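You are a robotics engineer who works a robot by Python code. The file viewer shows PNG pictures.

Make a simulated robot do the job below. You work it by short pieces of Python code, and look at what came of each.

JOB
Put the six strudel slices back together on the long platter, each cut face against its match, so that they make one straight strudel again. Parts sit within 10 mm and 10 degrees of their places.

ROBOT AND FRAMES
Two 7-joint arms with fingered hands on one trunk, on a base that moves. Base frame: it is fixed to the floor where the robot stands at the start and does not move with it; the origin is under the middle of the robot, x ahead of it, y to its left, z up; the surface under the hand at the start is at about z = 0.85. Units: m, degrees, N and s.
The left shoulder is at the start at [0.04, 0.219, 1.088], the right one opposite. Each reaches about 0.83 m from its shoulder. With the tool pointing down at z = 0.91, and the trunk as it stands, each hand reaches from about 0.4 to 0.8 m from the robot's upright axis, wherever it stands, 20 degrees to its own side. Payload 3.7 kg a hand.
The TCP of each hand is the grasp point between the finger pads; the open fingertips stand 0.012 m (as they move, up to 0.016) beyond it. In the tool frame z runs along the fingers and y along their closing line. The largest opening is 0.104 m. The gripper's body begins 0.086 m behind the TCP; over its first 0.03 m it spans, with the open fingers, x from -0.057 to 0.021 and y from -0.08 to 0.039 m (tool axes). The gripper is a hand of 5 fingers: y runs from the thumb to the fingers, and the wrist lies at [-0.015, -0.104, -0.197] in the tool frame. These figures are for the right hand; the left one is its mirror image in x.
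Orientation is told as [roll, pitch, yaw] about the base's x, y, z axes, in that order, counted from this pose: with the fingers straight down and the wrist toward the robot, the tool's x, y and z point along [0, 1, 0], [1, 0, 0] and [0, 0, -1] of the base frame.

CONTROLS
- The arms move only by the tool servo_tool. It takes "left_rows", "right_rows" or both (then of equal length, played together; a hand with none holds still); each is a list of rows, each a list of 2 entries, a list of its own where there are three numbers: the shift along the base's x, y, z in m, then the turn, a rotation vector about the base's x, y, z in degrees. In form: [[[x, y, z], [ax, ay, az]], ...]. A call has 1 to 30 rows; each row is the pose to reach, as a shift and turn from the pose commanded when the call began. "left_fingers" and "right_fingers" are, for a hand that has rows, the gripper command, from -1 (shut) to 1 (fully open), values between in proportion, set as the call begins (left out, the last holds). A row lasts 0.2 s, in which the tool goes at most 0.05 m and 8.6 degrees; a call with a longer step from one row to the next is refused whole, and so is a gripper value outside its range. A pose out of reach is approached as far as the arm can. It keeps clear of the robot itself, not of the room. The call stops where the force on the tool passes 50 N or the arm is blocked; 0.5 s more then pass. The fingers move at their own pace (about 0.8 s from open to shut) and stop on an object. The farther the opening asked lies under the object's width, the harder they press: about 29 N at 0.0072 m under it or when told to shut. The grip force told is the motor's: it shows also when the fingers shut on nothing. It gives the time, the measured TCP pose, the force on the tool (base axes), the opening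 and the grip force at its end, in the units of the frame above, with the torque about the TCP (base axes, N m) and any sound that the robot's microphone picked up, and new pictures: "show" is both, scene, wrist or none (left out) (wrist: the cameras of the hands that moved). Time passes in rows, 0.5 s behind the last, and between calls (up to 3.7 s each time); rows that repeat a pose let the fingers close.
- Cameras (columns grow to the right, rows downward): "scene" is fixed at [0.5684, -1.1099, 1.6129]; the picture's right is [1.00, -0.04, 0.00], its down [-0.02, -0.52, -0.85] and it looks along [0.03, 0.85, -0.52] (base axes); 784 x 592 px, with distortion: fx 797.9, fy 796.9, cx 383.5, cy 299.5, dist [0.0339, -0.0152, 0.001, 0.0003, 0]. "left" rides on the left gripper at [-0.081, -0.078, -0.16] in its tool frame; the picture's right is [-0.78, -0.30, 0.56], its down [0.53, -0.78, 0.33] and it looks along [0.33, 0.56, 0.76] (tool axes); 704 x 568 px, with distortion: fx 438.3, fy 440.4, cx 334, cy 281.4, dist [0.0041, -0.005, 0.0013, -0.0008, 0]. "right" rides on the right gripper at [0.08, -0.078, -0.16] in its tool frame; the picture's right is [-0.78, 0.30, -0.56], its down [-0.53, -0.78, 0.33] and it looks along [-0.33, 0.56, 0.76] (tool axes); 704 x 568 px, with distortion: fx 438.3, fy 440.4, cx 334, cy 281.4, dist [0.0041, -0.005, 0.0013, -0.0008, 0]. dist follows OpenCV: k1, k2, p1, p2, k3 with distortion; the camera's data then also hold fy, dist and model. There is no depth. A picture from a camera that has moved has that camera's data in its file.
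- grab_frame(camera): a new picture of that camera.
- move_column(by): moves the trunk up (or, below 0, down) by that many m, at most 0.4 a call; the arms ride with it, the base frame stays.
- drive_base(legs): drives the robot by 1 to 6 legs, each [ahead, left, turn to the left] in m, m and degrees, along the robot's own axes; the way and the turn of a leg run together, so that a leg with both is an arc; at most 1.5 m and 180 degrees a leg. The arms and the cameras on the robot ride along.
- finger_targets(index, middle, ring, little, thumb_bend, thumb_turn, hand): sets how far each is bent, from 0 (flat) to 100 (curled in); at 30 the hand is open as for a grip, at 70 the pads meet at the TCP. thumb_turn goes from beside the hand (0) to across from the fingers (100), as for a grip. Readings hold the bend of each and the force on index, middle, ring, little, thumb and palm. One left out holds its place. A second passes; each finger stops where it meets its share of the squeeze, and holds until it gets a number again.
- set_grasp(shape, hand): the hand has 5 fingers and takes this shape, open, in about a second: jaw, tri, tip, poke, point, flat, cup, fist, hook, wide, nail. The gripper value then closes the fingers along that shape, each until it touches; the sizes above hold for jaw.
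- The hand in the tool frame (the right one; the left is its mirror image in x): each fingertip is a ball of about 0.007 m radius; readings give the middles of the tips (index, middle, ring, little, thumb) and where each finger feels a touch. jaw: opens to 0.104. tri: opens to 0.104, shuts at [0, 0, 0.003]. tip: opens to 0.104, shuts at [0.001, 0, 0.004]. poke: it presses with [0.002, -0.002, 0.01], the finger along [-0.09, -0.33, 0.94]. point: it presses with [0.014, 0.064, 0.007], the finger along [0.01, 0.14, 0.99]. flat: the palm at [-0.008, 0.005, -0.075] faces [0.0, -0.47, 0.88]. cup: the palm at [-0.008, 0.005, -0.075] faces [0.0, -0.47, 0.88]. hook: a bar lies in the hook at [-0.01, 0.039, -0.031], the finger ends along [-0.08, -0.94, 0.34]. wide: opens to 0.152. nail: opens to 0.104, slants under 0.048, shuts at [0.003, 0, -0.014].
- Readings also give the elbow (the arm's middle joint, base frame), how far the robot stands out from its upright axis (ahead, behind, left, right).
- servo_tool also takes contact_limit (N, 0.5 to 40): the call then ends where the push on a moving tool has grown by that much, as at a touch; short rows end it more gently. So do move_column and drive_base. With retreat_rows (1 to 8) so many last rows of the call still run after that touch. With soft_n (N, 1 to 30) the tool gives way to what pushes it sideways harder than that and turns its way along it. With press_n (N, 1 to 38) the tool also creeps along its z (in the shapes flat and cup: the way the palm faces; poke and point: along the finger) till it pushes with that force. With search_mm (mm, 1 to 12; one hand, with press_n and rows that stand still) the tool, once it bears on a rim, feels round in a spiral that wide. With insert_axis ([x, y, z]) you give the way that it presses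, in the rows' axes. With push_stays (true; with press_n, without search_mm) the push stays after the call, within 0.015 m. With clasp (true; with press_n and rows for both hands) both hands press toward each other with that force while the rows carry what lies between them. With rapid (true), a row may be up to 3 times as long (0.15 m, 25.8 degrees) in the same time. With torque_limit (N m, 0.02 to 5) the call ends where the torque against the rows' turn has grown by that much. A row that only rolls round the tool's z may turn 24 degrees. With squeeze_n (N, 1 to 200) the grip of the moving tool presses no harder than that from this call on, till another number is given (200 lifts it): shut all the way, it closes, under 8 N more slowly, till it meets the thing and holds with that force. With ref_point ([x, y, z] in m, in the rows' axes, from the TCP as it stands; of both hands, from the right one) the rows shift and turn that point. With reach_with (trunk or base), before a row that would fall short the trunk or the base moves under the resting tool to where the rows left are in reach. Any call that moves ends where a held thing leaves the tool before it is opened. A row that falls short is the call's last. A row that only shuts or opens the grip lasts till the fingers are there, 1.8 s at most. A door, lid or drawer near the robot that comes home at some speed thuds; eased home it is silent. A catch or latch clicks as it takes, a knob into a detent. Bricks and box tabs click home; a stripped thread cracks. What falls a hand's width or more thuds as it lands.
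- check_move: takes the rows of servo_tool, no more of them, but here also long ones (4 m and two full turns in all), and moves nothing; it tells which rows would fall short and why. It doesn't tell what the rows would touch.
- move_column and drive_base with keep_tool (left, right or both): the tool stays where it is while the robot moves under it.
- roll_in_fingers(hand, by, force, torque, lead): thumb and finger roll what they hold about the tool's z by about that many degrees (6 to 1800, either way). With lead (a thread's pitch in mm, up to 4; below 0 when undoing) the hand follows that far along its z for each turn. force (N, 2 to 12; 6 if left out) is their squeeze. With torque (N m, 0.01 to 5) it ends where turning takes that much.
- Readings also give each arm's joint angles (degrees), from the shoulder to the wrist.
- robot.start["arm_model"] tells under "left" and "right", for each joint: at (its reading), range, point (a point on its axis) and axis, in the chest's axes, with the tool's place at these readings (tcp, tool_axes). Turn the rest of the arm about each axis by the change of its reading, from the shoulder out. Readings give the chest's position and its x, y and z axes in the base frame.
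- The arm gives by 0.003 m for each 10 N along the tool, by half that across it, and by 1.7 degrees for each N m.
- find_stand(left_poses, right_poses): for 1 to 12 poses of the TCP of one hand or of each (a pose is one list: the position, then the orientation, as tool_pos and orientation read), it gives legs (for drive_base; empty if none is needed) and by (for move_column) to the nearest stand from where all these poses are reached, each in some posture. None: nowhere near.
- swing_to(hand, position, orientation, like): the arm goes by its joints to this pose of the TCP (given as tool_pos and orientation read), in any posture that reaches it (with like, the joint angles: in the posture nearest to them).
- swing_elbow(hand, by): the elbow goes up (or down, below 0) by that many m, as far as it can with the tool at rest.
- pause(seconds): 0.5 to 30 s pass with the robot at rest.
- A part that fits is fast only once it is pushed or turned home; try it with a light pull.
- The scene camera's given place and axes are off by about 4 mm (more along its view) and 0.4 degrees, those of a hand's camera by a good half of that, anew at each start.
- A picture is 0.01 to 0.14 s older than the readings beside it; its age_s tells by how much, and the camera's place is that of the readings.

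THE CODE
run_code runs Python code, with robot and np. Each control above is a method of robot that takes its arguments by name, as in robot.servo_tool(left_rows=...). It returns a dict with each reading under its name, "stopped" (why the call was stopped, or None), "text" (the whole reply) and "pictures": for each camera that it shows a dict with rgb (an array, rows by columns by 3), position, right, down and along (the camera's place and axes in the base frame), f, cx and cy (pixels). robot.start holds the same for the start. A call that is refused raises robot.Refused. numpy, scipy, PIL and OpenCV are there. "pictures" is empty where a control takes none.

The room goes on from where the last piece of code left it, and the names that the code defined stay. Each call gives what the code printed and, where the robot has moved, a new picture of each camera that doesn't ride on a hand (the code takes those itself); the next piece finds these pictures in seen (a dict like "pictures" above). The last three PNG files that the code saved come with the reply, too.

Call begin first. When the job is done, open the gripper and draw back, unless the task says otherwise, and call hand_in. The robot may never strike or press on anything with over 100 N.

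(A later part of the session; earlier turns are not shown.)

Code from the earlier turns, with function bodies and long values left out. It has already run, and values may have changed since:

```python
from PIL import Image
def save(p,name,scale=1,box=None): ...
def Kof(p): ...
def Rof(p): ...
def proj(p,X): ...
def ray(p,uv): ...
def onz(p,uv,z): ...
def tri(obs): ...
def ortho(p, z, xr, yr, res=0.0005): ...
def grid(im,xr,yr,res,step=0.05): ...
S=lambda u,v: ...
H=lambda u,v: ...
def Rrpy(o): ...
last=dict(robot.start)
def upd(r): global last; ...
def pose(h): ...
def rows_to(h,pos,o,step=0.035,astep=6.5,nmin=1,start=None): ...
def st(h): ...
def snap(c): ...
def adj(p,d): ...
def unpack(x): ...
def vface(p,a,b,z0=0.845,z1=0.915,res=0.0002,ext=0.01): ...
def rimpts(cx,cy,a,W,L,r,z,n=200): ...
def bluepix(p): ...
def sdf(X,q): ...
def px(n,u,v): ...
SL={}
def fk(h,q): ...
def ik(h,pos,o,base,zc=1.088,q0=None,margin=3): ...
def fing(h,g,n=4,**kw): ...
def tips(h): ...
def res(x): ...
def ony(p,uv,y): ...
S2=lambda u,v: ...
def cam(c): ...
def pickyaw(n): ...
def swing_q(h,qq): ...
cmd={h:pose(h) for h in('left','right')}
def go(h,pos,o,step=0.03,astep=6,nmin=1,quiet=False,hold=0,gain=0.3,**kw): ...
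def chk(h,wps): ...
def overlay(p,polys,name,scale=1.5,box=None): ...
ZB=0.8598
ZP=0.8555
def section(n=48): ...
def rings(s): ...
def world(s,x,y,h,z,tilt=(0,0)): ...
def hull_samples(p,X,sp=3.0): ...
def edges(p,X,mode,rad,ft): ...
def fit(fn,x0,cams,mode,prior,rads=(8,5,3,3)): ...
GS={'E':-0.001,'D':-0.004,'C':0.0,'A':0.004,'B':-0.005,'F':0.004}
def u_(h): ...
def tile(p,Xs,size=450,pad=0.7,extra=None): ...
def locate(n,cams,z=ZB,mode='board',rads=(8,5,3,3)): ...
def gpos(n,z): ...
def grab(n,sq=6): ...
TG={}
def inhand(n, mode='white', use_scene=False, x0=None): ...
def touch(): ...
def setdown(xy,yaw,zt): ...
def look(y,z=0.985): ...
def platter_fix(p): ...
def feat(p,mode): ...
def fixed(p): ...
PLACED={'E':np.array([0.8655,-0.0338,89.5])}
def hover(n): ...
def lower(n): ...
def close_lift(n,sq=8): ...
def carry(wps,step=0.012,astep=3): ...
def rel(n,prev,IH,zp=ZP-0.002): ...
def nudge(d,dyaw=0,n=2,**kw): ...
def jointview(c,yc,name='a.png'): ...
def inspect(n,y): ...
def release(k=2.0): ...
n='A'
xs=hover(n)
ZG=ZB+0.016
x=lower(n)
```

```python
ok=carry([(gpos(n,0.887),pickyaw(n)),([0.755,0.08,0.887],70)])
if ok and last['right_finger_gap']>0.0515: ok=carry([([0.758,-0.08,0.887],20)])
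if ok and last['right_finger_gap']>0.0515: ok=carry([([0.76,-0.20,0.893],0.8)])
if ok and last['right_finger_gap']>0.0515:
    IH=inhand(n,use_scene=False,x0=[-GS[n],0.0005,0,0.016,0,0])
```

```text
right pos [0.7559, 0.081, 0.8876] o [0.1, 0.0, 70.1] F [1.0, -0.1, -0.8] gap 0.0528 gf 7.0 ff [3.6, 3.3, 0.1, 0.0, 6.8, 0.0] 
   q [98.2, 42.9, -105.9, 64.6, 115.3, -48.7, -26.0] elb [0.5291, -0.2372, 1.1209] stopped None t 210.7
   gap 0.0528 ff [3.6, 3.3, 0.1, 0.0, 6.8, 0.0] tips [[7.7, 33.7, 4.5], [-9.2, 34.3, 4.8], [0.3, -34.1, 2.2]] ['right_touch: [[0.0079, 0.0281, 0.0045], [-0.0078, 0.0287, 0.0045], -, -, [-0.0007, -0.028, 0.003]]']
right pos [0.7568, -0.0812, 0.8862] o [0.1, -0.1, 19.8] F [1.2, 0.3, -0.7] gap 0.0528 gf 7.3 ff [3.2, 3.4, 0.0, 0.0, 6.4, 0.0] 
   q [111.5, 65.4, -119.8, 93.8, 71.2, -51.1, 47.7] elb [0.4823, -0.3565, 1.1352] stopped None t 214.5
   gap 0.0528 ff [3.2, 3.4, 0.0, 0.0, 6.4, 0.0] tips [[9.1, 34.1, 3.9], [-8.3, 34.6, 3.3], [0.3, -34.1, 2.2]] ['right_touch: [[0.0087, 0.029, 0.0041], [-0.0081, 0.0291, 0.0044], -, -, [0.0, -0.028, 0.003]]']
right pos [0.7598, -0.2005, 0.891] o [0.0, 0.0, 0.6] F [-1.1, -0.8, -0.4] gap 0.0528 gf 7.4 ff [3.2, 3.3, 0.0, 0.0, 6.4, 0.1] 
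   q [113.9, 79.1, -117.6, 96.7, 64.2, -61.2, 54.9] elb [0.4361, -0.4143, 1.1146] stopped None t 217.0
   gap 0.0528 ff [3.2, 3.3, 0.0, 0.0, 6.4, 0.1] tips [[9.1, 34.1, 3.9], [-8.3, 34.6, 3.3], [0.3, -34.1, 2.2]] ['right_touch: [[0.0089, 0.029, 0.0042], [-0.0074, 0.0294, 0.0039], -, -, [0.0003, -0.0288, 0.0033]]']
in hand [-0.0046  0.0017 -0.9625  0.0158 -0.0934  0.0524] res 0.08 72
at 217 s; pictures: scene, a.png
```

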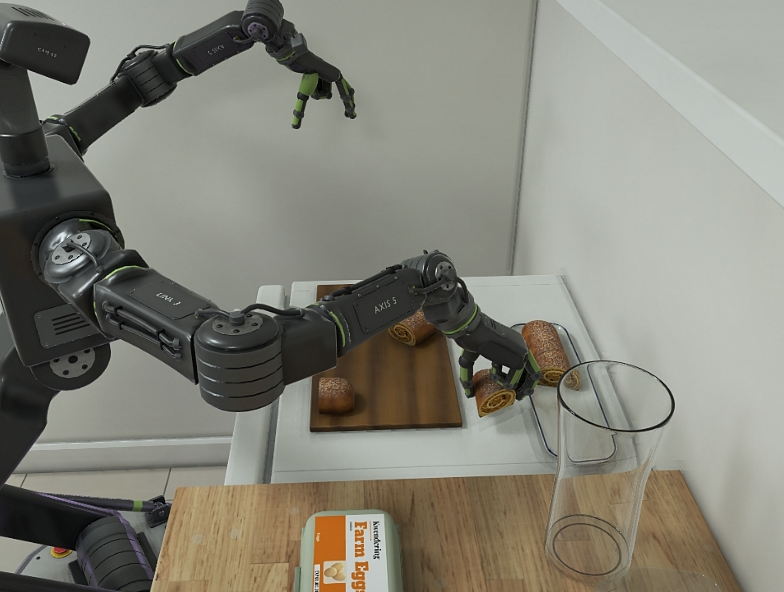

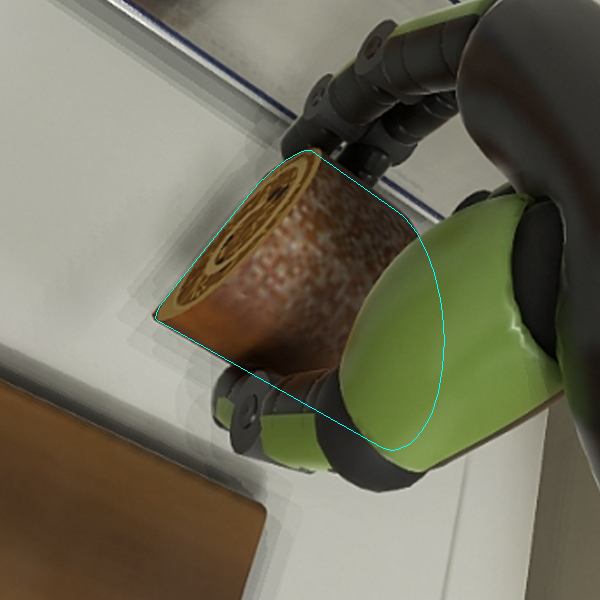

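```python
ok=carry([([0.8635,-0.195,0.893],1.5)])
go('right',[0.8635,-0.180,0.8745],[0,0,1.5],step=0.003,contact_limit=2.5); touch()
c=cam('right'); jointview(fixed(c),-0.155,'b.png')
```

```text
right pos [0.8655, -0.1952, 0.8931] o [0.1, -0.3, 1.2] F [0.2, 0.2, 0.0] gap 0.0529 gf 7.1 ff [3.2, 3.2, 0.0, 0.0, 6.3, 0.0] 
   q [106.3, 61.9, -117.1, 64.2, 80.3, -50.4, 38.0] elb [0.4954, -0.3402, 1.1279] stopped None t 219.4
   gap 0.0529 ff [3.2, 3.2, 0.0, 0.0, 6.3, 0.0] tips [[9.1, 34.1, 3.9], [-8.3, 34.6, 3.3], [0.3, -34.1, 2.2]] ['right_touch: [[0.009, 0.029, 0.0042], [-0.0075, 0.03, 0.0041], -, -, [-0.0001, -0.028, 0.0025]]']
right pos [0.8628, -0.1797, 0.8741] o [0.0, -0.1, 1.7] F [0.3, -0.2, -0.7] gap 0.0529 gf 6.7 ff [3.1, 3.3, 0.1, 0.0, 6.2, 0.0] 
   q [106.2, 59.8, -120.9, 64.2, 81.2, -47.6, 40.5] elb [0.4998, -0.3291, 1.1245] stopped None t 221.5
   gap 0.0529 ff [3.1, 3.3, 0.1, 0.0, 6.2, 0.0] tips [[9.1, 34.1, 3.9], [-8.3, 34.6, 3.3], [0.3, -34.1, 2.2]] ['right_touch: [[0.0091, 0.029, 0.0037], [-0.0081, 0.029, 0.0041], -, -, [-0.0003, -0.0279, 0.0017]]']
platter seen at [ 0.8638 -0.1504] 1.08 4500
at 221 s; pictures: scene, b.png
```

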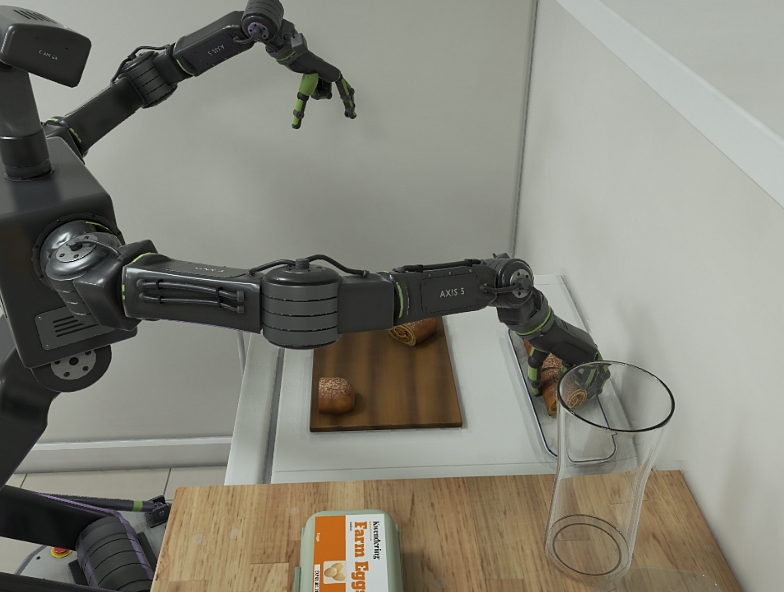

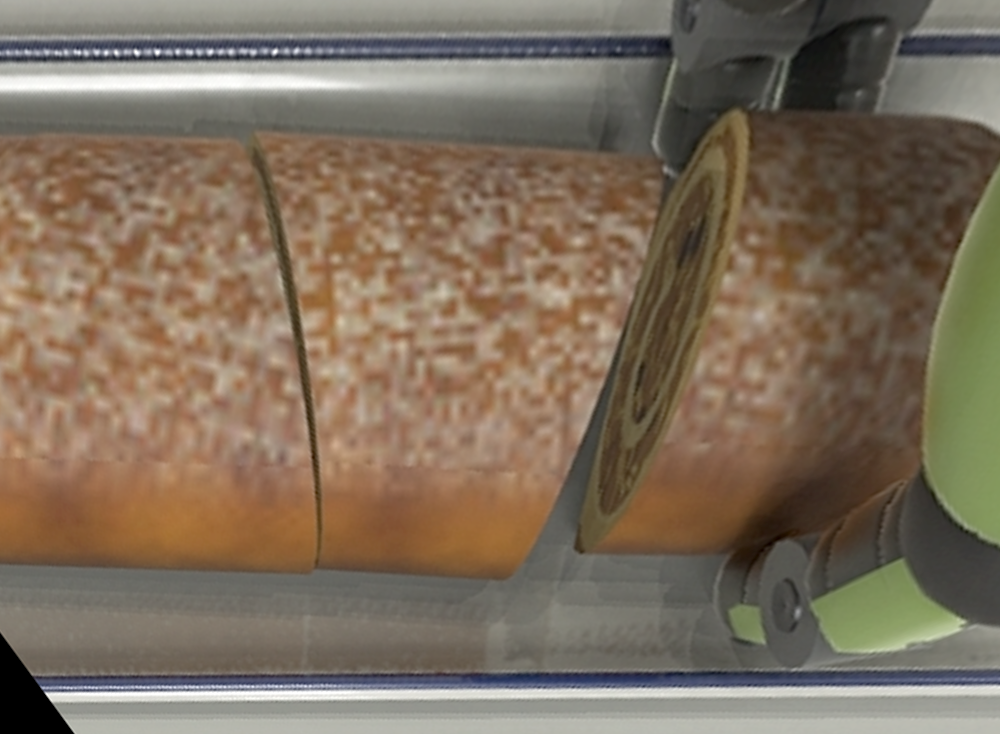

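```python
nudge([-0.0012,0.009,-0.002],0,hold=3); touch(); print(last.get('right_mean force'))
c=cam('right'); jointview(fixed(c),-0.155,'b.png')
```

```text
right pos [0.8626, -0.1709, 0.8733] o [0.0, -0.1, 1.7] F [0.4, -0.1, -0.5] gap 0.0528 gf 6.6 ff [3.1, 3.3, 0.0, 0.0, 6.4, 0.0] 
   q [106.0, 59.1, -120.8, 64.9, 80.2, -47.8, 42.3] elb [0.4999, -0.3236, 1.1258] stopped None t 223.6
   gap 0.0528 ff [3.1, 3.3, 0.0, 0.0, 6.4, 0.0] tips [[9.1, 34.1, 3.9], [-8.3, 34.6, 3.3], [0.3, -34.1, 2.2]] ['right_touch: [[0.0088, 0.0291, 0.004], [-0.0079, 0.0285, 0.0037], -, -, [0.001, -0.029, 0.0037]]']
[0.04, 0.17, -0.71]
platter seen at [ 0.8639 -0.1532] 0.97 4340
at 224 s; pictures: scene, b.png
```

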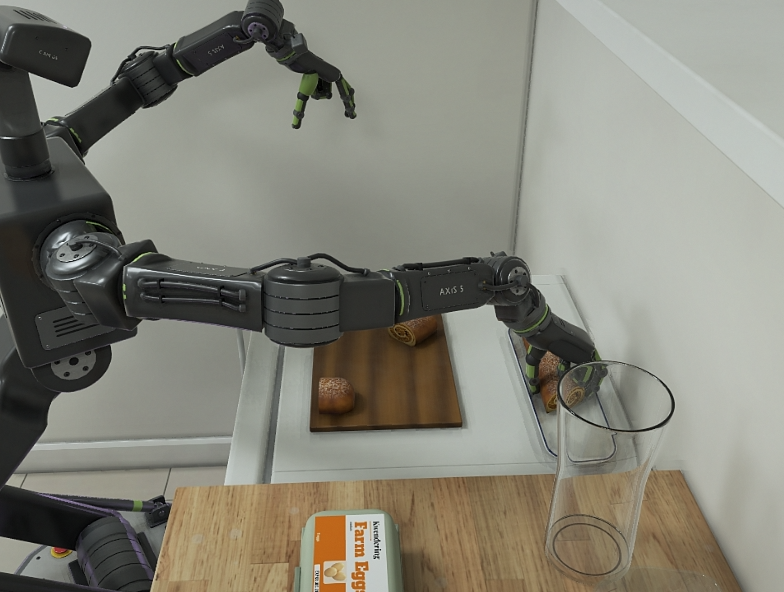

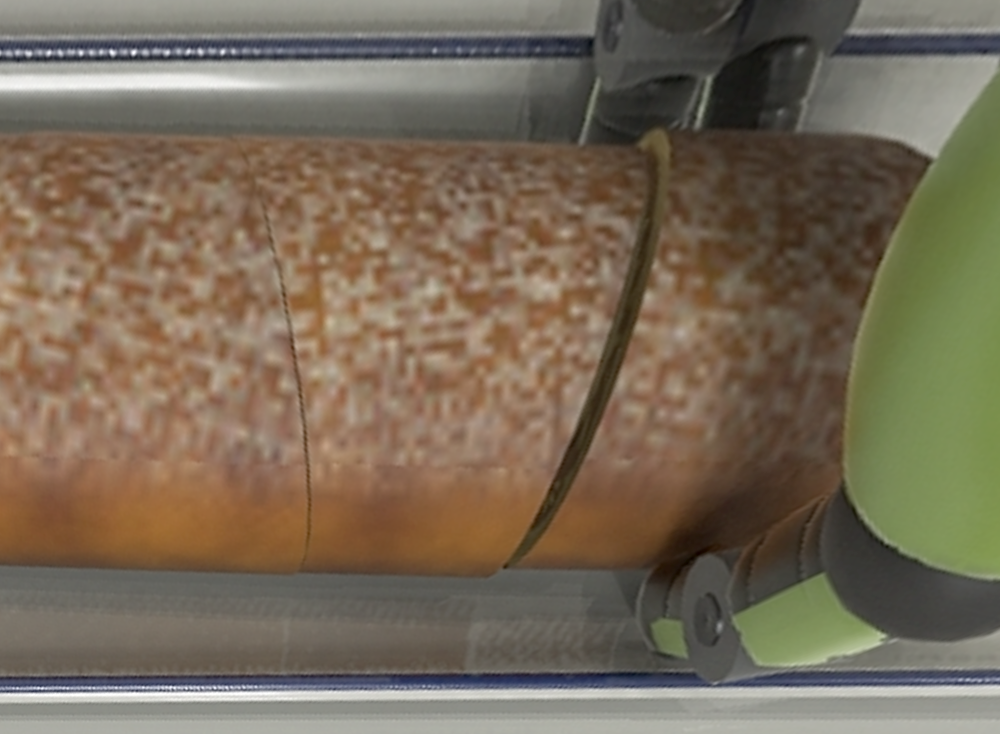

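```python
nudge([0,0.0008,-0.002],0,hold=4); touch(); print(last.get('right_mean force'))
c=cam('right'); jointview(fixed(c),-0.155,'b.png')
```

```text
right pos [0.8631, -0.1704, 0.8717] o [0.0, -0.1, 1.7] F [-0.5, -0.7, -0.9] gap 0.0528 gf 7.2 ff [3.1, 3.2, 0.1, 0.0, 6.5, 0.0] 
   q [105.7, 58.9, -120.8, 64.7, 80.2, -47.7, 42.4] elb [0.5031, -0.3232, 1.126] stopped None t 225.0
   gap 0.0528 ff [3.1, 3.2, 0.1, 0.0, 6.5, 0.0] tips [[9.1, 34.1, 3.9], [-8.3, 34.6, 3.3], [0.3, -34.1, 2.2]] ['right_touch: [[0.0088, 0.0284, 0.0042], [-0.0078, 0.0291, 0.0041], -, -, [0.0003, -0.0284, 0.0033]]']
[-0.31, -0.21, -0.22]
platter seen at [ 0.8648 -0.1526] 1.06 4231
at 225 s; pictures: scene, b.png
```

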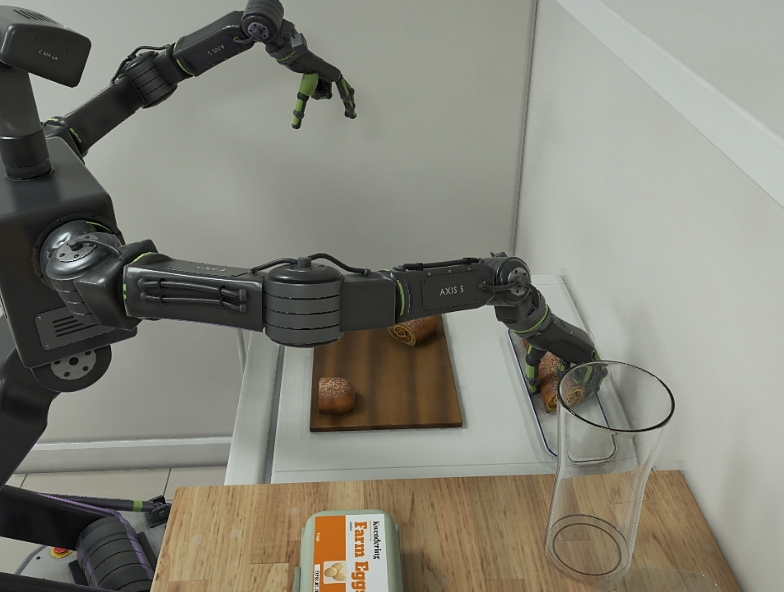

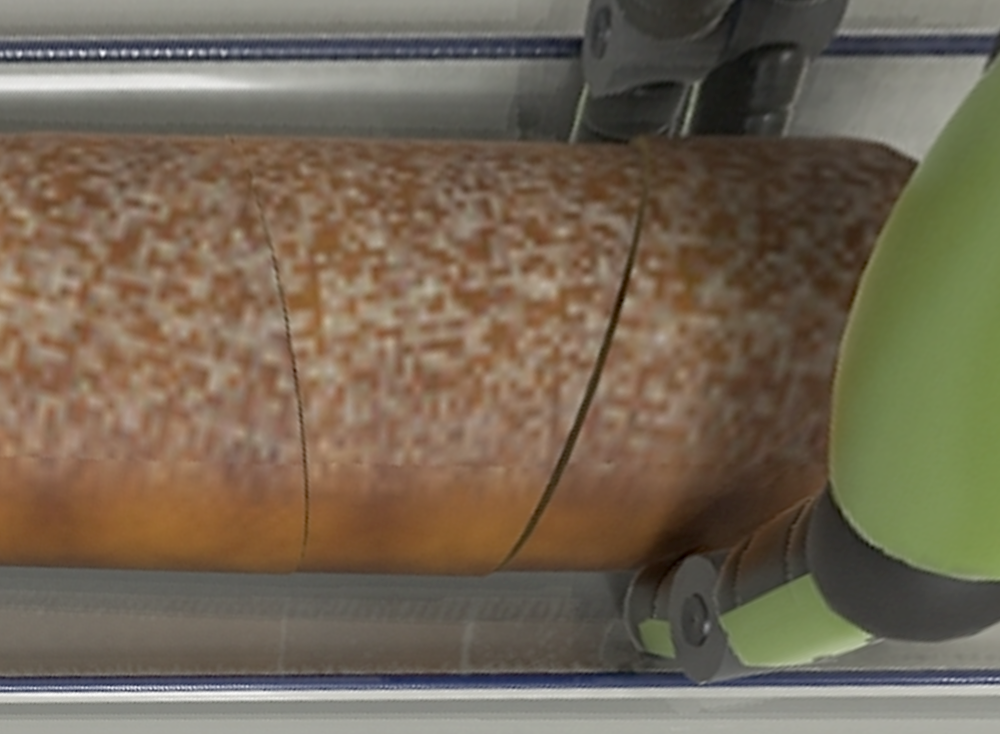

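```python
def release(g=0.15,dx=0):
    upd(robot.servo_tool(right_rows=[[[0,0,0],[0,0,0]]]*3,right_fingers=g)); touch()
    p,R=cmd['right']
    if dx: go('right',p+[dx,0,0.0005],R,quiet=True,gain=0); p,R=cmd['right']
    go('right',p+[0,0,0.012],R,step=0.003,quiet=True); touch()
    p,R=cmd['right']
    go('right',[p[0],p[1],0.94],R,step=0.01,right_fingers=0.3,quiet=True)
release(0.15)
l=inspect(n,-0.21)
```

```text
gap 0.0575 ff [0.2, 0.1, 0.1, 0.0, 3.8, 0.2] tips [[8.8, 37.6, 4.0], [-8.3, 37.4, 3.5], [1.5, -34.2, 3.0]] ['right_touch: [-, -, -, -, [0.0044, -0.0386, 0.0119]]']
   gap 0.0612 ff [0.0, 0.1, 0.0, 0.0, 0.0, 0.1] tips [[8.8, 37.6, 4.0], [-8.3, 37.4, 3.5], [0.1, -39.6, 2.9]] []
platter seen at [ 0.8657 -0.1526] 0.91 2907
A [ 0.865  -0.1791 89.8331] 0.48887747754421396 70 vs plan mm [-1.1786 -1.8689]
at 231 s; pictures: scene, b.png
```

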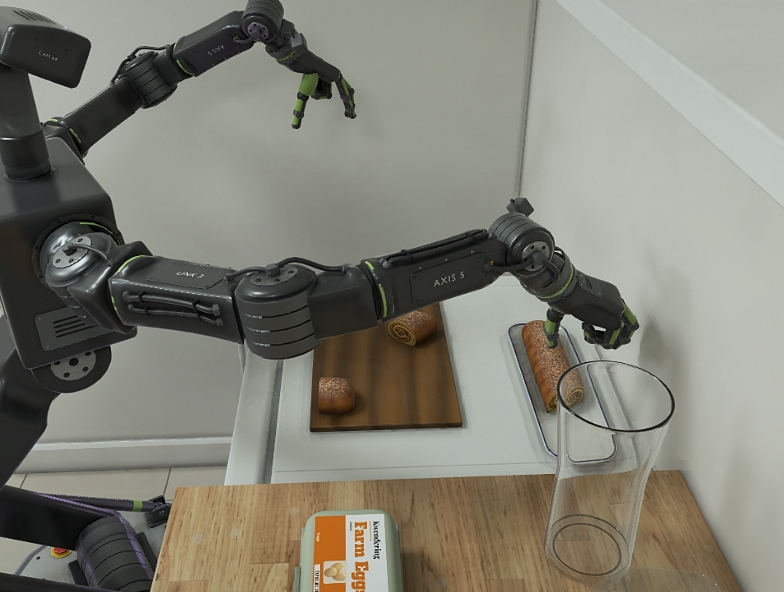

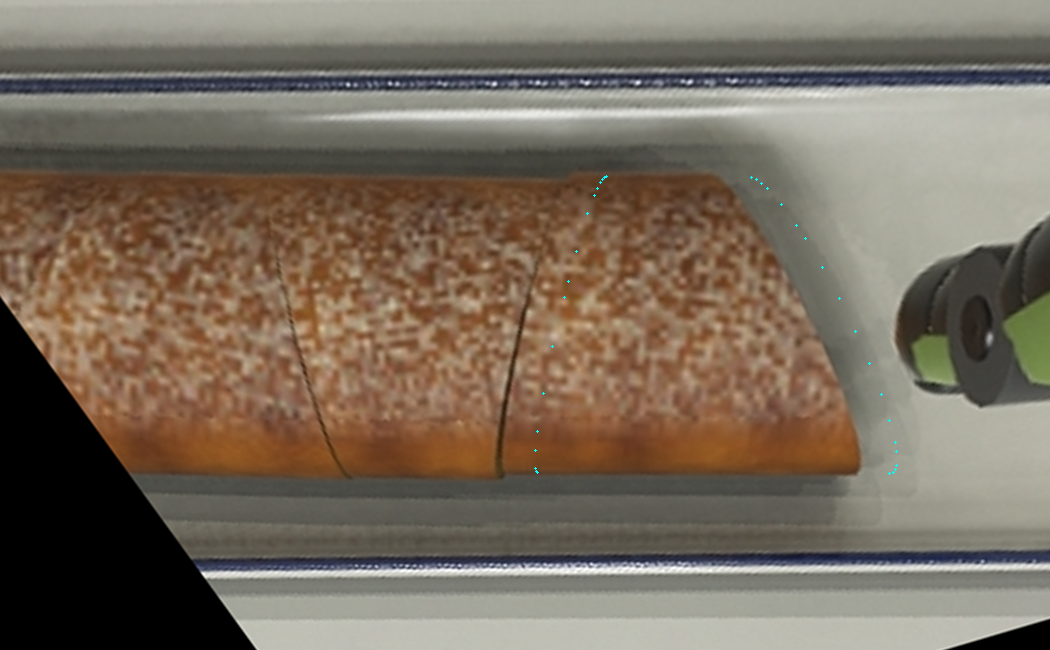

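```python
PLACED['A']=np.array([0.865,-0.174,90])
n='B'; GS['B']=-0.004
SL[n]['c']=SL[n]['c']+[-0.0015,-0.0025]
print(chk('right',[(gpos(n,0.97),[0,0,pickyaw(n)]),(gpos(n,ZG),[0,0,pickyaw(n)])]))
xs=hover(n)
x=np.mean(xs,0); SL[n]['c']=x[:2]; SL[n]['h']=x[2]
ZG=ZB+0.0155
x=lower(n)
```

```text
every row is in reach
right pos [0.6479, -0.0135, 0.9245] o [0.0, 0.1, -43.0] F [1.1, -0.3, 0.0] gap 0.0793 gf 0.0 ff [0.0, 0.0, 0.0, 0.0, 0.0, 0.0] 
   q [116.8, 40.4, -119.3, 102.7, 79.0, -99.1, 129.5] elb [0.5133, -0.2391, 1.1913] stopped None t 234.9
  gap 0.0793 bend [40.0, 40.0, 95.0, 97.0, 39.0, 99.0] tips [[8, 46, 3], [-8, 46, 4], [-25, -7, -56], [-37, -8, -62], [0, -47, 4]]
B at [ 0.6493 -0.0133 46.8238] shift [-0.0228 -1.4925] -0.2 res 0.5 103
B at [ 0.6485 -0.0125 46.6038] shift [-0.8563 -0.7629] -0.4 res 0.48 109
right pos [0.6456, -0.0156, 0.8749] o [-0.1, 0.0, -43.5] F [0.2, -0.2, -1.0] gap 0.0793 gf 0.1 ff [0.0, 0.0, 0.0, 0.0, 0.0, 0.0] 
   q [112.1, 40.0, -122.0, 103.3, 75.6, -95.0, 133.8] elb [0.5175, -0.2314, 1.1712] stopped None t 237.3
B at [ 0.6501 -0.0132 46.9003] shift [ 1.2475 -0.2805] 0.2 res 0.5 94
tips in slice frame
 [[  3.1 -44.2  11.8]
 [-13.1 -44.6  11.4]
 [ -4.8  48.5  11.5]]
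finger side -22.7 38.1 thumb side -22.7 7.3
at 237 s; pictures: scene, a.png
```

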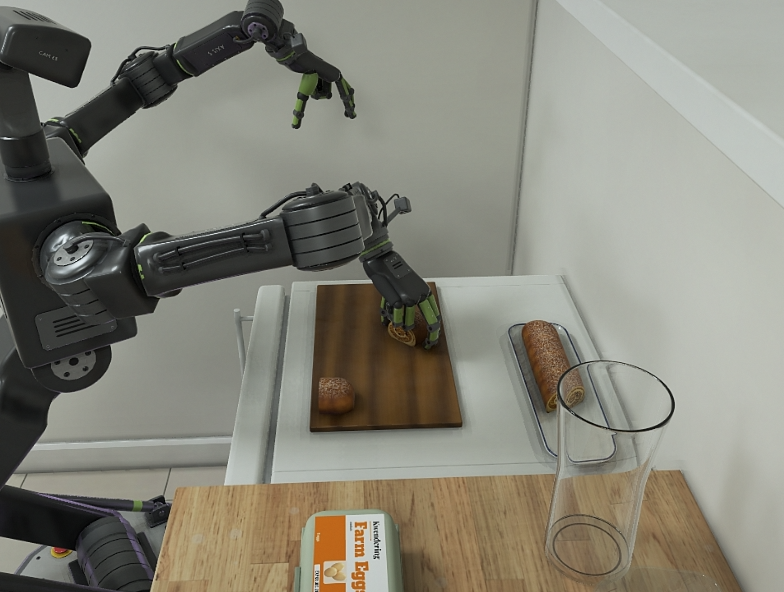

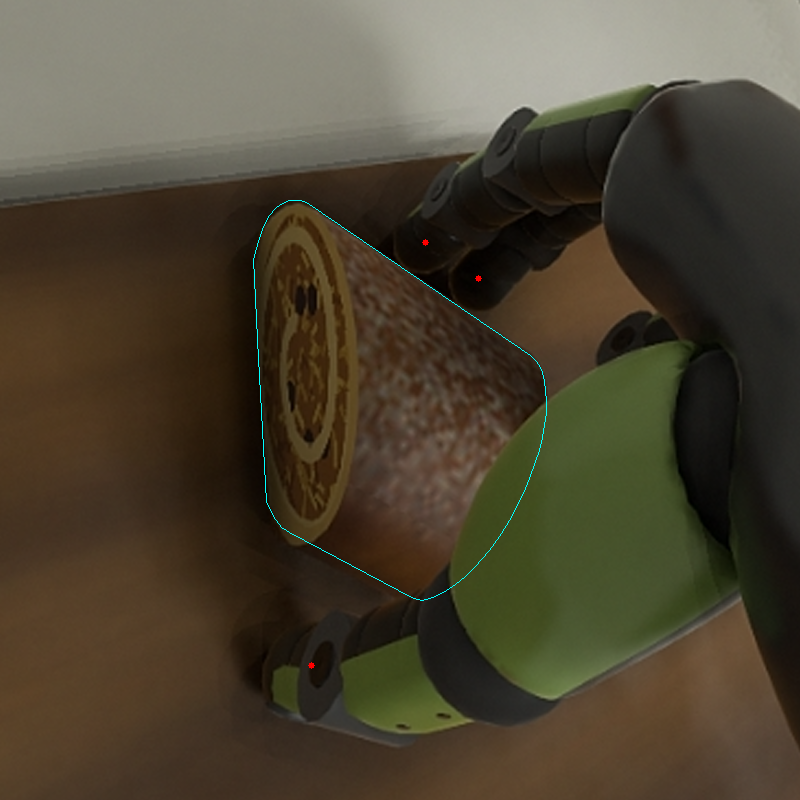

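```python
close_lift(n,7); import shutil; shutil.copy('a.png','c.png')
ok=last['right_finger_gap']>0.051
if ok: ok=carry([(gpos(n,0.888),pickyaw(n)),([0.70,-0.15,0.888],-10),([0.76,-0.245,0.893],1.0)])
if ok: IH=inhand(n,use_scene=False,x0=[-GS[n],0.0,0,0.015,0,0])
```

```text
gap 0.0522 ff [3.3, 3.4, 0.1, 0.0, 6.9, 0.0] tips [[9.1, 31.3, 3.9], [-8.1, 32.0, 3.8], [-0.4, -36.9, 2.8]] ['right_touch: [[0.0089, 0.0252, 0.0032], [-0.0081, 0.0274, 0.0023], -, -, [0.0, -0.031, 0.0029]]']
   gap 0.0521 ff [3.5, 3.4, 0.1, 0.0, 7.1, 0.0] tips [[9.1, 31.3, 3.9], [-8.1, 32.0, 3.8], [-0.4, -36.9, 2.8]] ['right_touch: [[0.0089, 0.0263, 0.0036], [-0.0081, 0.0275, 0.002], -, -, [-0.0001, -0.0314, 0.0028]]']
[-0.4, 0.0, -0.57]
   gap 0.0521 ff [3.4, 3.4, 0.0, 0.0, 7.0, 0.0] tips [[9.1, 31.3, 3.9], [-8.1, 32.0, 3.8], [-0.4, -36.9, 2.8]] ['right_touch: [[0.009, 0.0265, 0.0035], [-0.0079, 0.0271, 0.002], -, -, [0.0001, -0.031, 0.0033]]']
right pos [0.76, -0.2452, 0.8939] o [0.4, 0.1, 0.9] F [-0.1, 0.3, -0.5] gap 0.0512 gf 7.4 ff [3.6, 2.7, 0.0, 0.0, 6.6, 0.1] 
   q [117.3, 84.8, -118.8, 95.0, 66.7, -60.3, 46.3] elb [0.417, -0.4362, 1.0994] stopped None t 252.0
   gap 0.0512 ff [3.6, 2.7, 0.0, 0.0, 6.6, 0.1] tips [[9.1, 31.3, 3.9], [-9.2, 31.7, 5.1], [-0.6, -36.2, 2.5]] ['right_touch: [[0.0086, 0.0275, 0.0028], [-0.0094, 0.0269, 0.0034], -, -, [-0.0009, -0.0304, 0.0027]]']
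in hand [ 0.0056 -0.0024  2.0357  0.0148 -0.1144 -1.0437] res 0.45 93
at 252 s; pictures: scene, c.png, a.png
```

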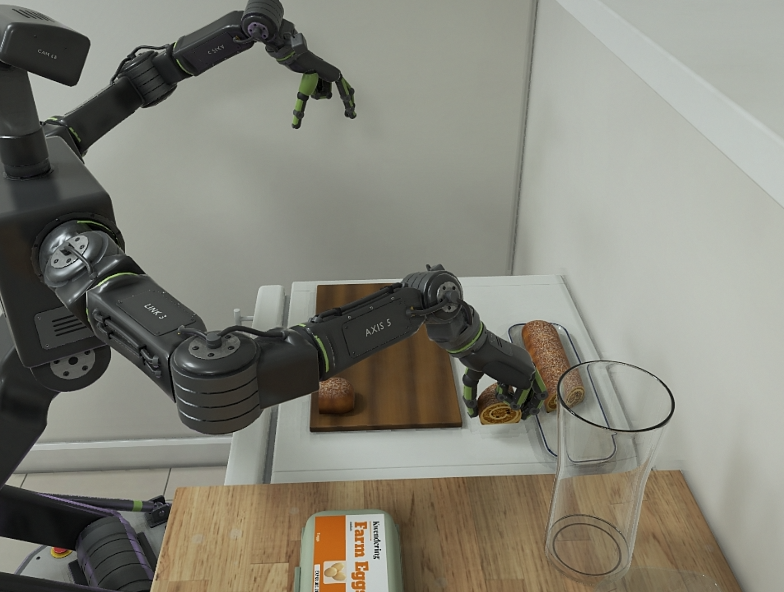

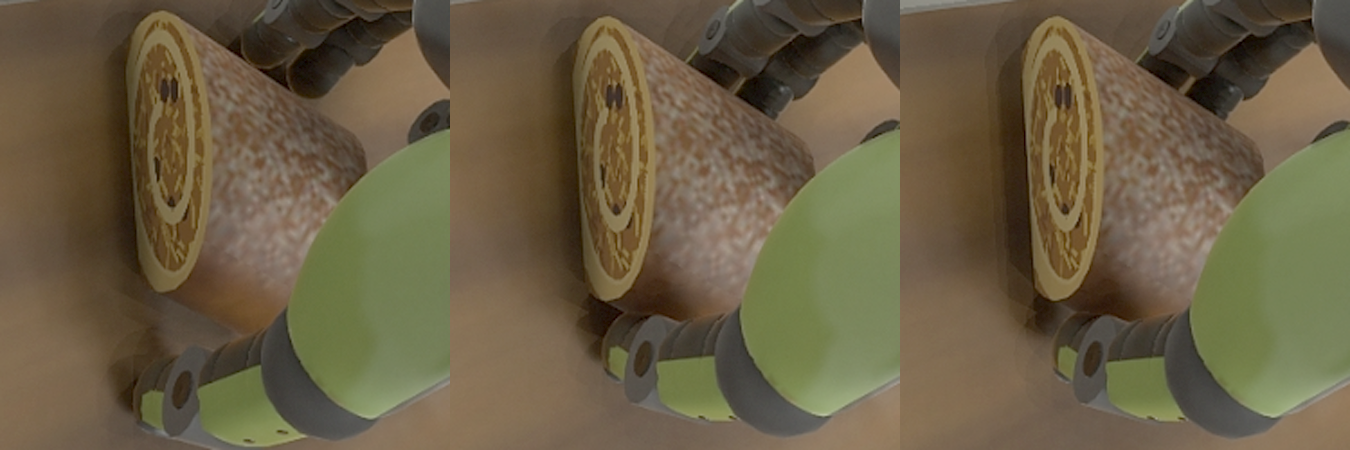

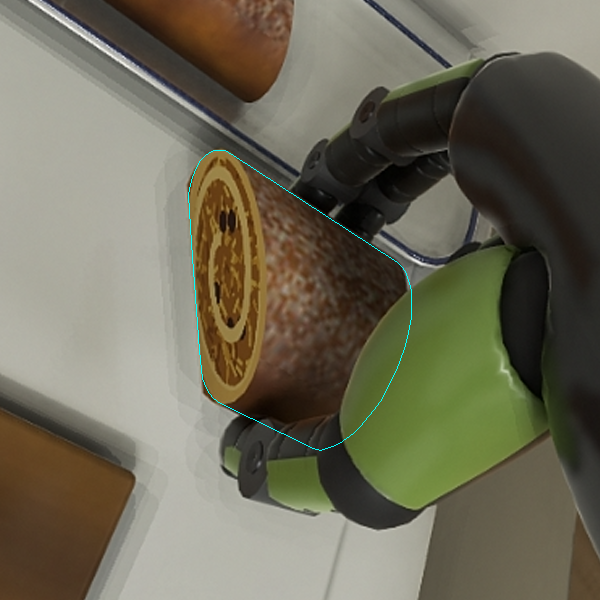

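```python
ok=carry([([0.765,-0.27,0.893],0.0),([0.8675,-0.27,0.893],-0.7),([0.8675,-0.245,0.890],-0.7)])
if ok:
    go('right',[0.8675,-0.235,0.873],[0,0,-0.7],step=0.003,contact_limit=2.5); touch()
    c=cam('right'); jointview(fixed(c),-0.205,'b.png')
```

```text
right pos [0.8684, -0.2437, 0.8897] o [-0.1, 0.1, -0.5] F [-0.2, 0.0, 0.1] gap 0.0514 gf 7.6 ff [3.6, 2.9, 0.0, 0.0, 6.7, 0.1] 
   q [109.0, 64.8, -120.7, 60.6, 85.1, -49.4, 31.4] elb [0.4858, -0.3544, 1.1208] stopped None t 256.4
   gap 0.0514 ff [3.6, 2.9, 0.0, 0.0, 6.7, 0.1] tips [[9.1, 31.3, 3.9], [-8.5, 31.9, 4.4], [0.1, -37.7, 3.0]] ['right_touch: [[0.0097, 0.0262, 0.0032], [-0.0089, 0.0271, 0.0038], -, -, [-0.0002, -0.0317, 0.0034]]']
right pos [0.8663, -0.236, 0.8745] o [-0.1, 0.2, -0.5] F [1.3, -0.6, 0.0] gap 0.0514 gf 7.1 ff [3.5, 2.9, 0.1, 0.0, 6.6, 0.1] 
   q [106.9, 64.2, -120.8, 61.4, 84.0, -47.6, 34.0] elb [0.4895, -0.3524, 1.1214] stopped None t 258.2
   gap 0.0514 ff [3.5, 2.9, 0.1, 0.0, 6.6, 0.1] tips [[9.1, 31.3, 3.9], [-8.5, 31.9, 4.4], [0.1, -37.7, 3.0]] ['right_touch: [[0.0091, 0.0254, 0.0032], [-0.0093, 0.0273, 0.0026], -, -, [0.0001, -0.0323, 0.0025]]']
platter seen at [ 0.8651 -0.1524] 0.85 4230
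at 258 s; pictures: scene, b.png
```

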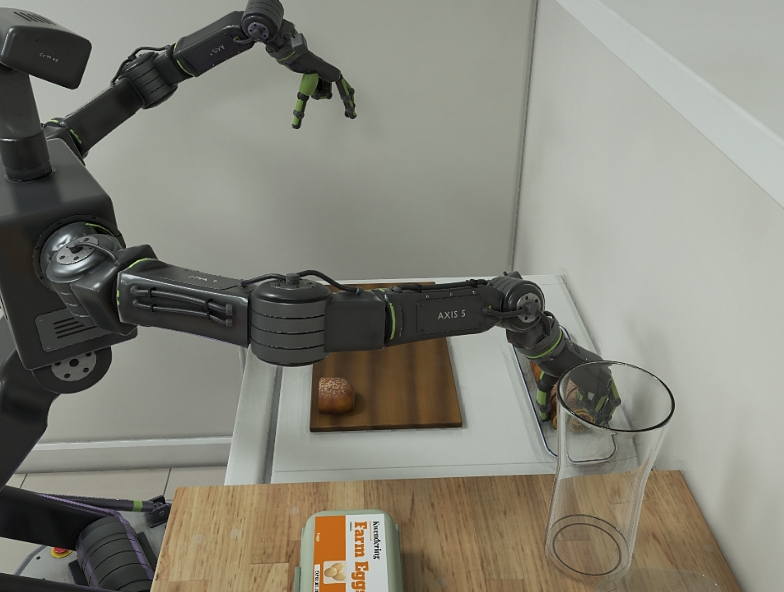

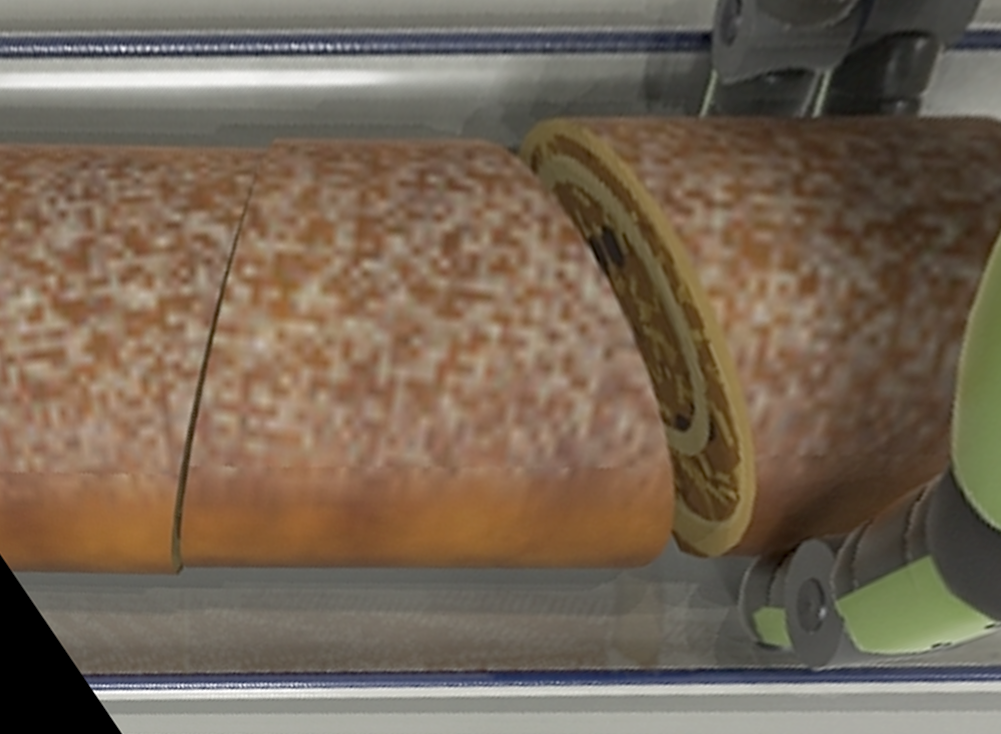

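```python
nudge([-0.0005,0.0075,-0.003],0,hold=3); touch(); print(last.get('right_mean force'))
c=cam('right'); jointview(fixed(c),-0.205,'b.png')
```

```text
right pos [0.8673, -0.2274, 0.8698] o [-0.1, 0.2, -0.5] F [-0.8, 0.5, -0.6] gap 0.0514 gf 7.1 ff [3.6, 2.9, 0.1, 0.0, 6.5, 0.0] 
   q [106.2, 63.3, -120.7, 61.3, 83.6, -47.3, 35.2] elb [0.4901, -0.3482, 1.1184] stopped None t 260.1
   gap 0.0514 ff [3.6, 2.9, 0.1, 0.0, 6.5, 0.0] tips [[9.1, 31.3, 3.9], [-8.5, 31.9, 4.4], [0.1, -37.7, 3.0]] ['right_touch: [[0.0087, 0.0261, 0.0032], [-0.0094, 0.0275, 0.0024], -, -, [-0.0004, -0.0314, 0.0026]]']
[-0.17, -0.08, -0.77]
platter seen at [ 0.8643 -0.1496] 1.07 4470
at 260 s; pictures: scene, b.png
```

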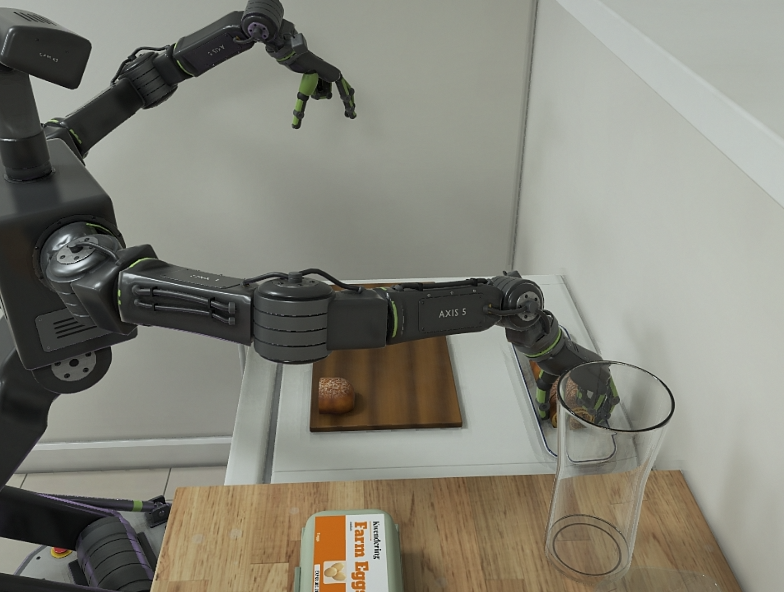

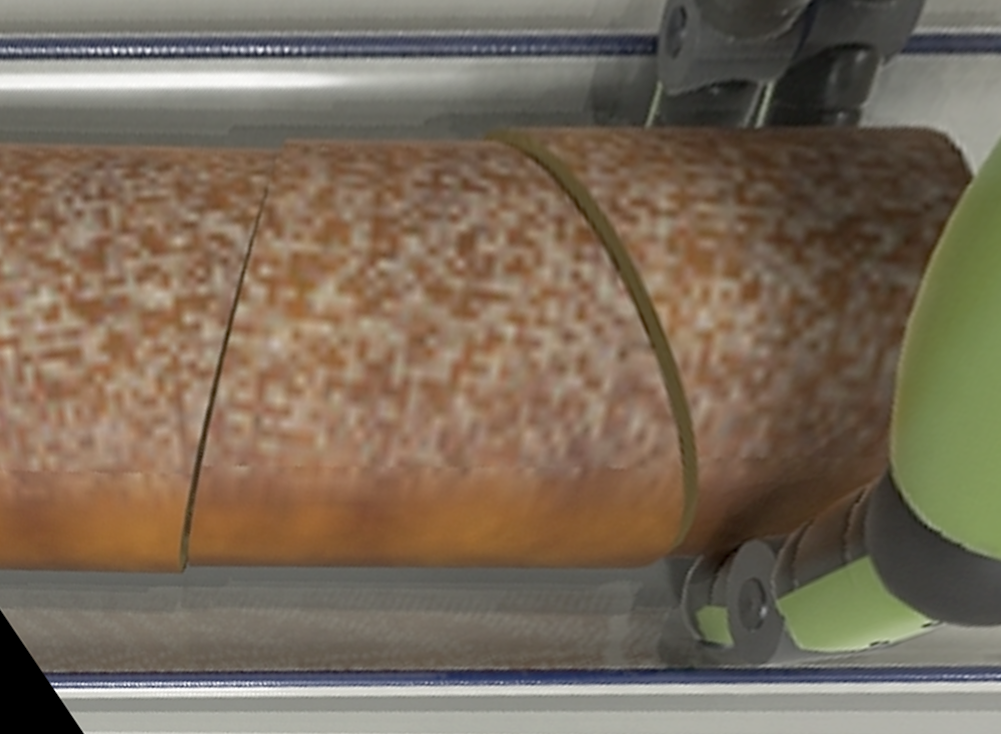

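```python
nudge([-0.0007,0.001,-0.0008],0,hold=3); touch(); print(last.get('right_mean force'))
c=cam('right'); jointview(fixed(c),-0.205,'a.png')
release(0.14,-0.001)
TG['B']=TG['B']+[0,0.004]
l=inspect(n,-0.245)
```

```text
right pos [0.8668, -0.2261, 0.8697] o [-0.1, 0.2, -0.5] F [1.0, -0.2, -0.7] gap 0.0512 gf 7.0 ff [4.0, 3.3, 0.0, 0.1, 8.3, 0.1] 
   q [106.3, 63.5, -120.7, 62.0, 83.1, -47.5, 35.8] elb [0.4876, -0.3486, 1.1204] stopped None t 261.3
   gap 0.0512 ff [4.0, 3.3, 0.0, 0.1, 8.3, 0.1] tips [[8.5, 31.7, 4.5], [-8.5, 31.9, 4.4], [1.3, -37.5, 2.3]] ['right_touch: [[0.0081, 0.0269, 0.0021], [-0.0088, 0.0275, 0.0029], -, -, [0.0007, -0.0324, 0.0041]]']
[0.73, -0.57, -0.19]
platter seen at [ 0.8639 -0.151 ] 0.95 4403
   gap 0.0592 ff [0.0, 0.3, 0.1, 0.0, 4.5, 0.0] tips [[9.6, 35.3, 4.2], [-8.4, 34.4, 4.1], [0.6, -38.7, 2.7]] ['right_touch: [-, [-0.0077, 0.0445, 0.0045], -, -, [0.0043, -0.0442, 0.011]]']
   gap 0.0593 ff [0.0, 0.0, 0.1, 0.0, 0.0, 0.1] tips [[8.5, 37.0, 3.7], [-8.9, 36.6, 3.5], [-0.1, -37.5, 2.7]] []
platter seen at [ 0.8617 -0.1515] 0.01 2659
B [ 0.8704 -0.2173 90.3347] 0.44778735900033195 102 vs plan mm [4.0632 3.3749]
at 268 s; pictures: scene, a.png, b.png
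```

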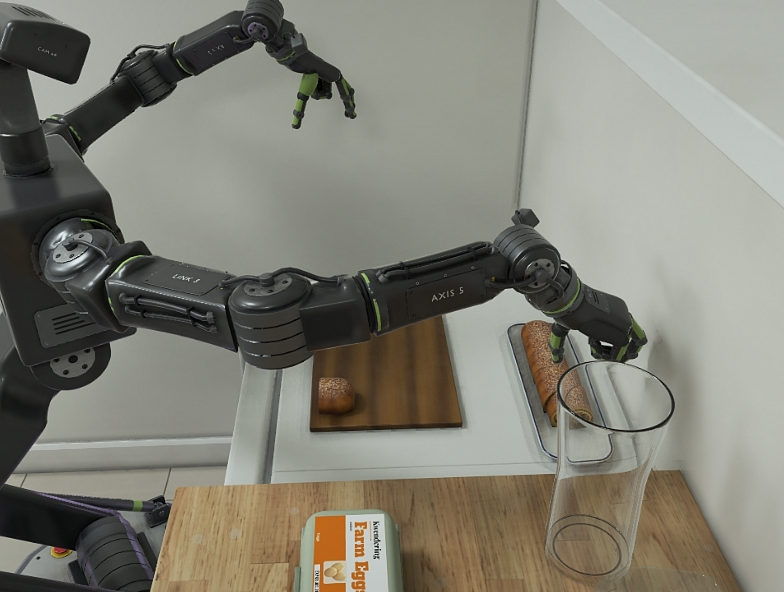

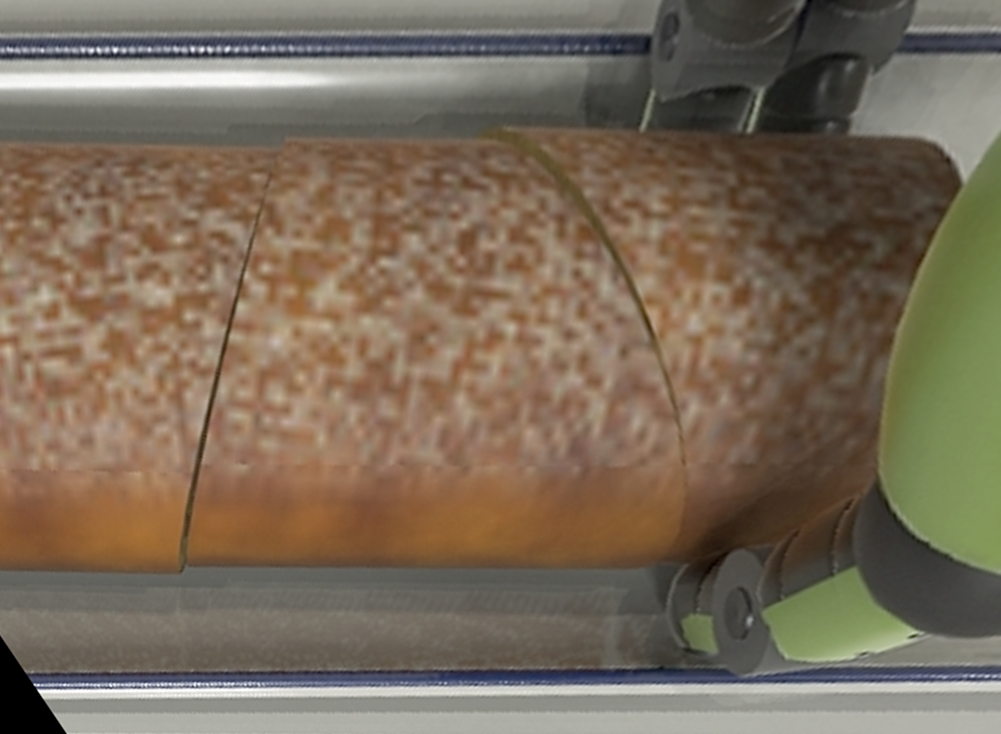

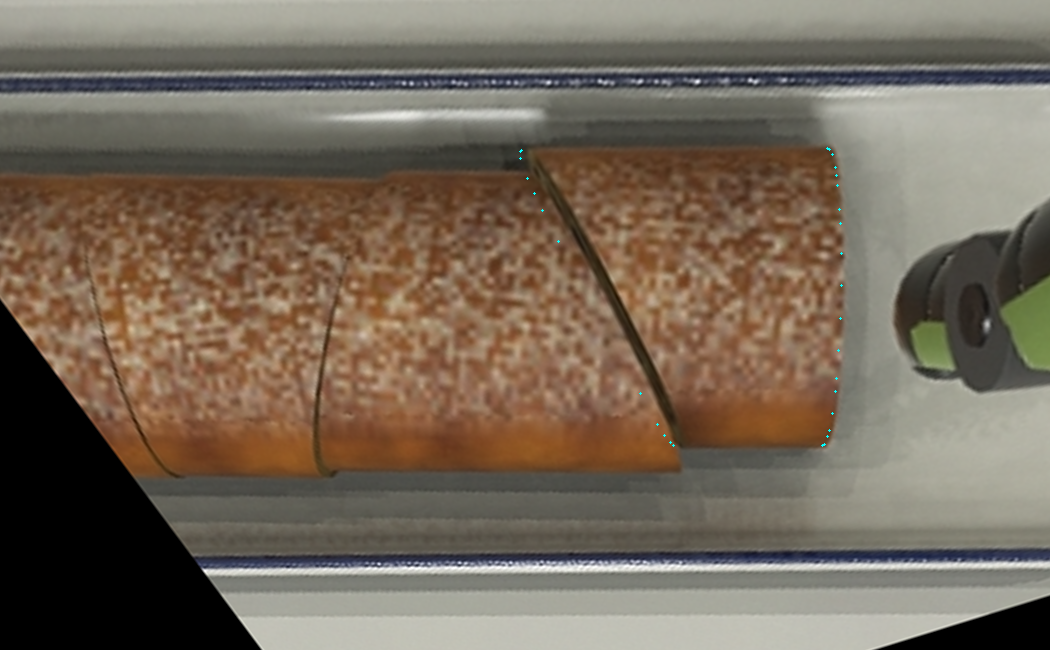

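```python
go('right',[0.83,-0.29,1.05],[14,0,0],quiet=True); w1=cam('right'); q1=platter_fix(w1)
go('right',[0.865,-0.26,1.0],[14,-3,0],quiet=True); w2=cam('right'); q2=platter_fix(w2)
xr=(0.80,0.93);yr=(-0.33,0.03)
Image.fromarray(np.vstack([grid(ortho(cc,ZP+0.012,xr,yr,0.0003),xr,yr,0.0003,0.02) for cc in (w1,w2)])).save('b.png')
```

```text
platter seen at [ 0.8622 -0.1519] -0.01 1546
platter seen at [ 0.8611 -0.1524] -0.05 2256
at 270 s; pictures: scene, b.png
```

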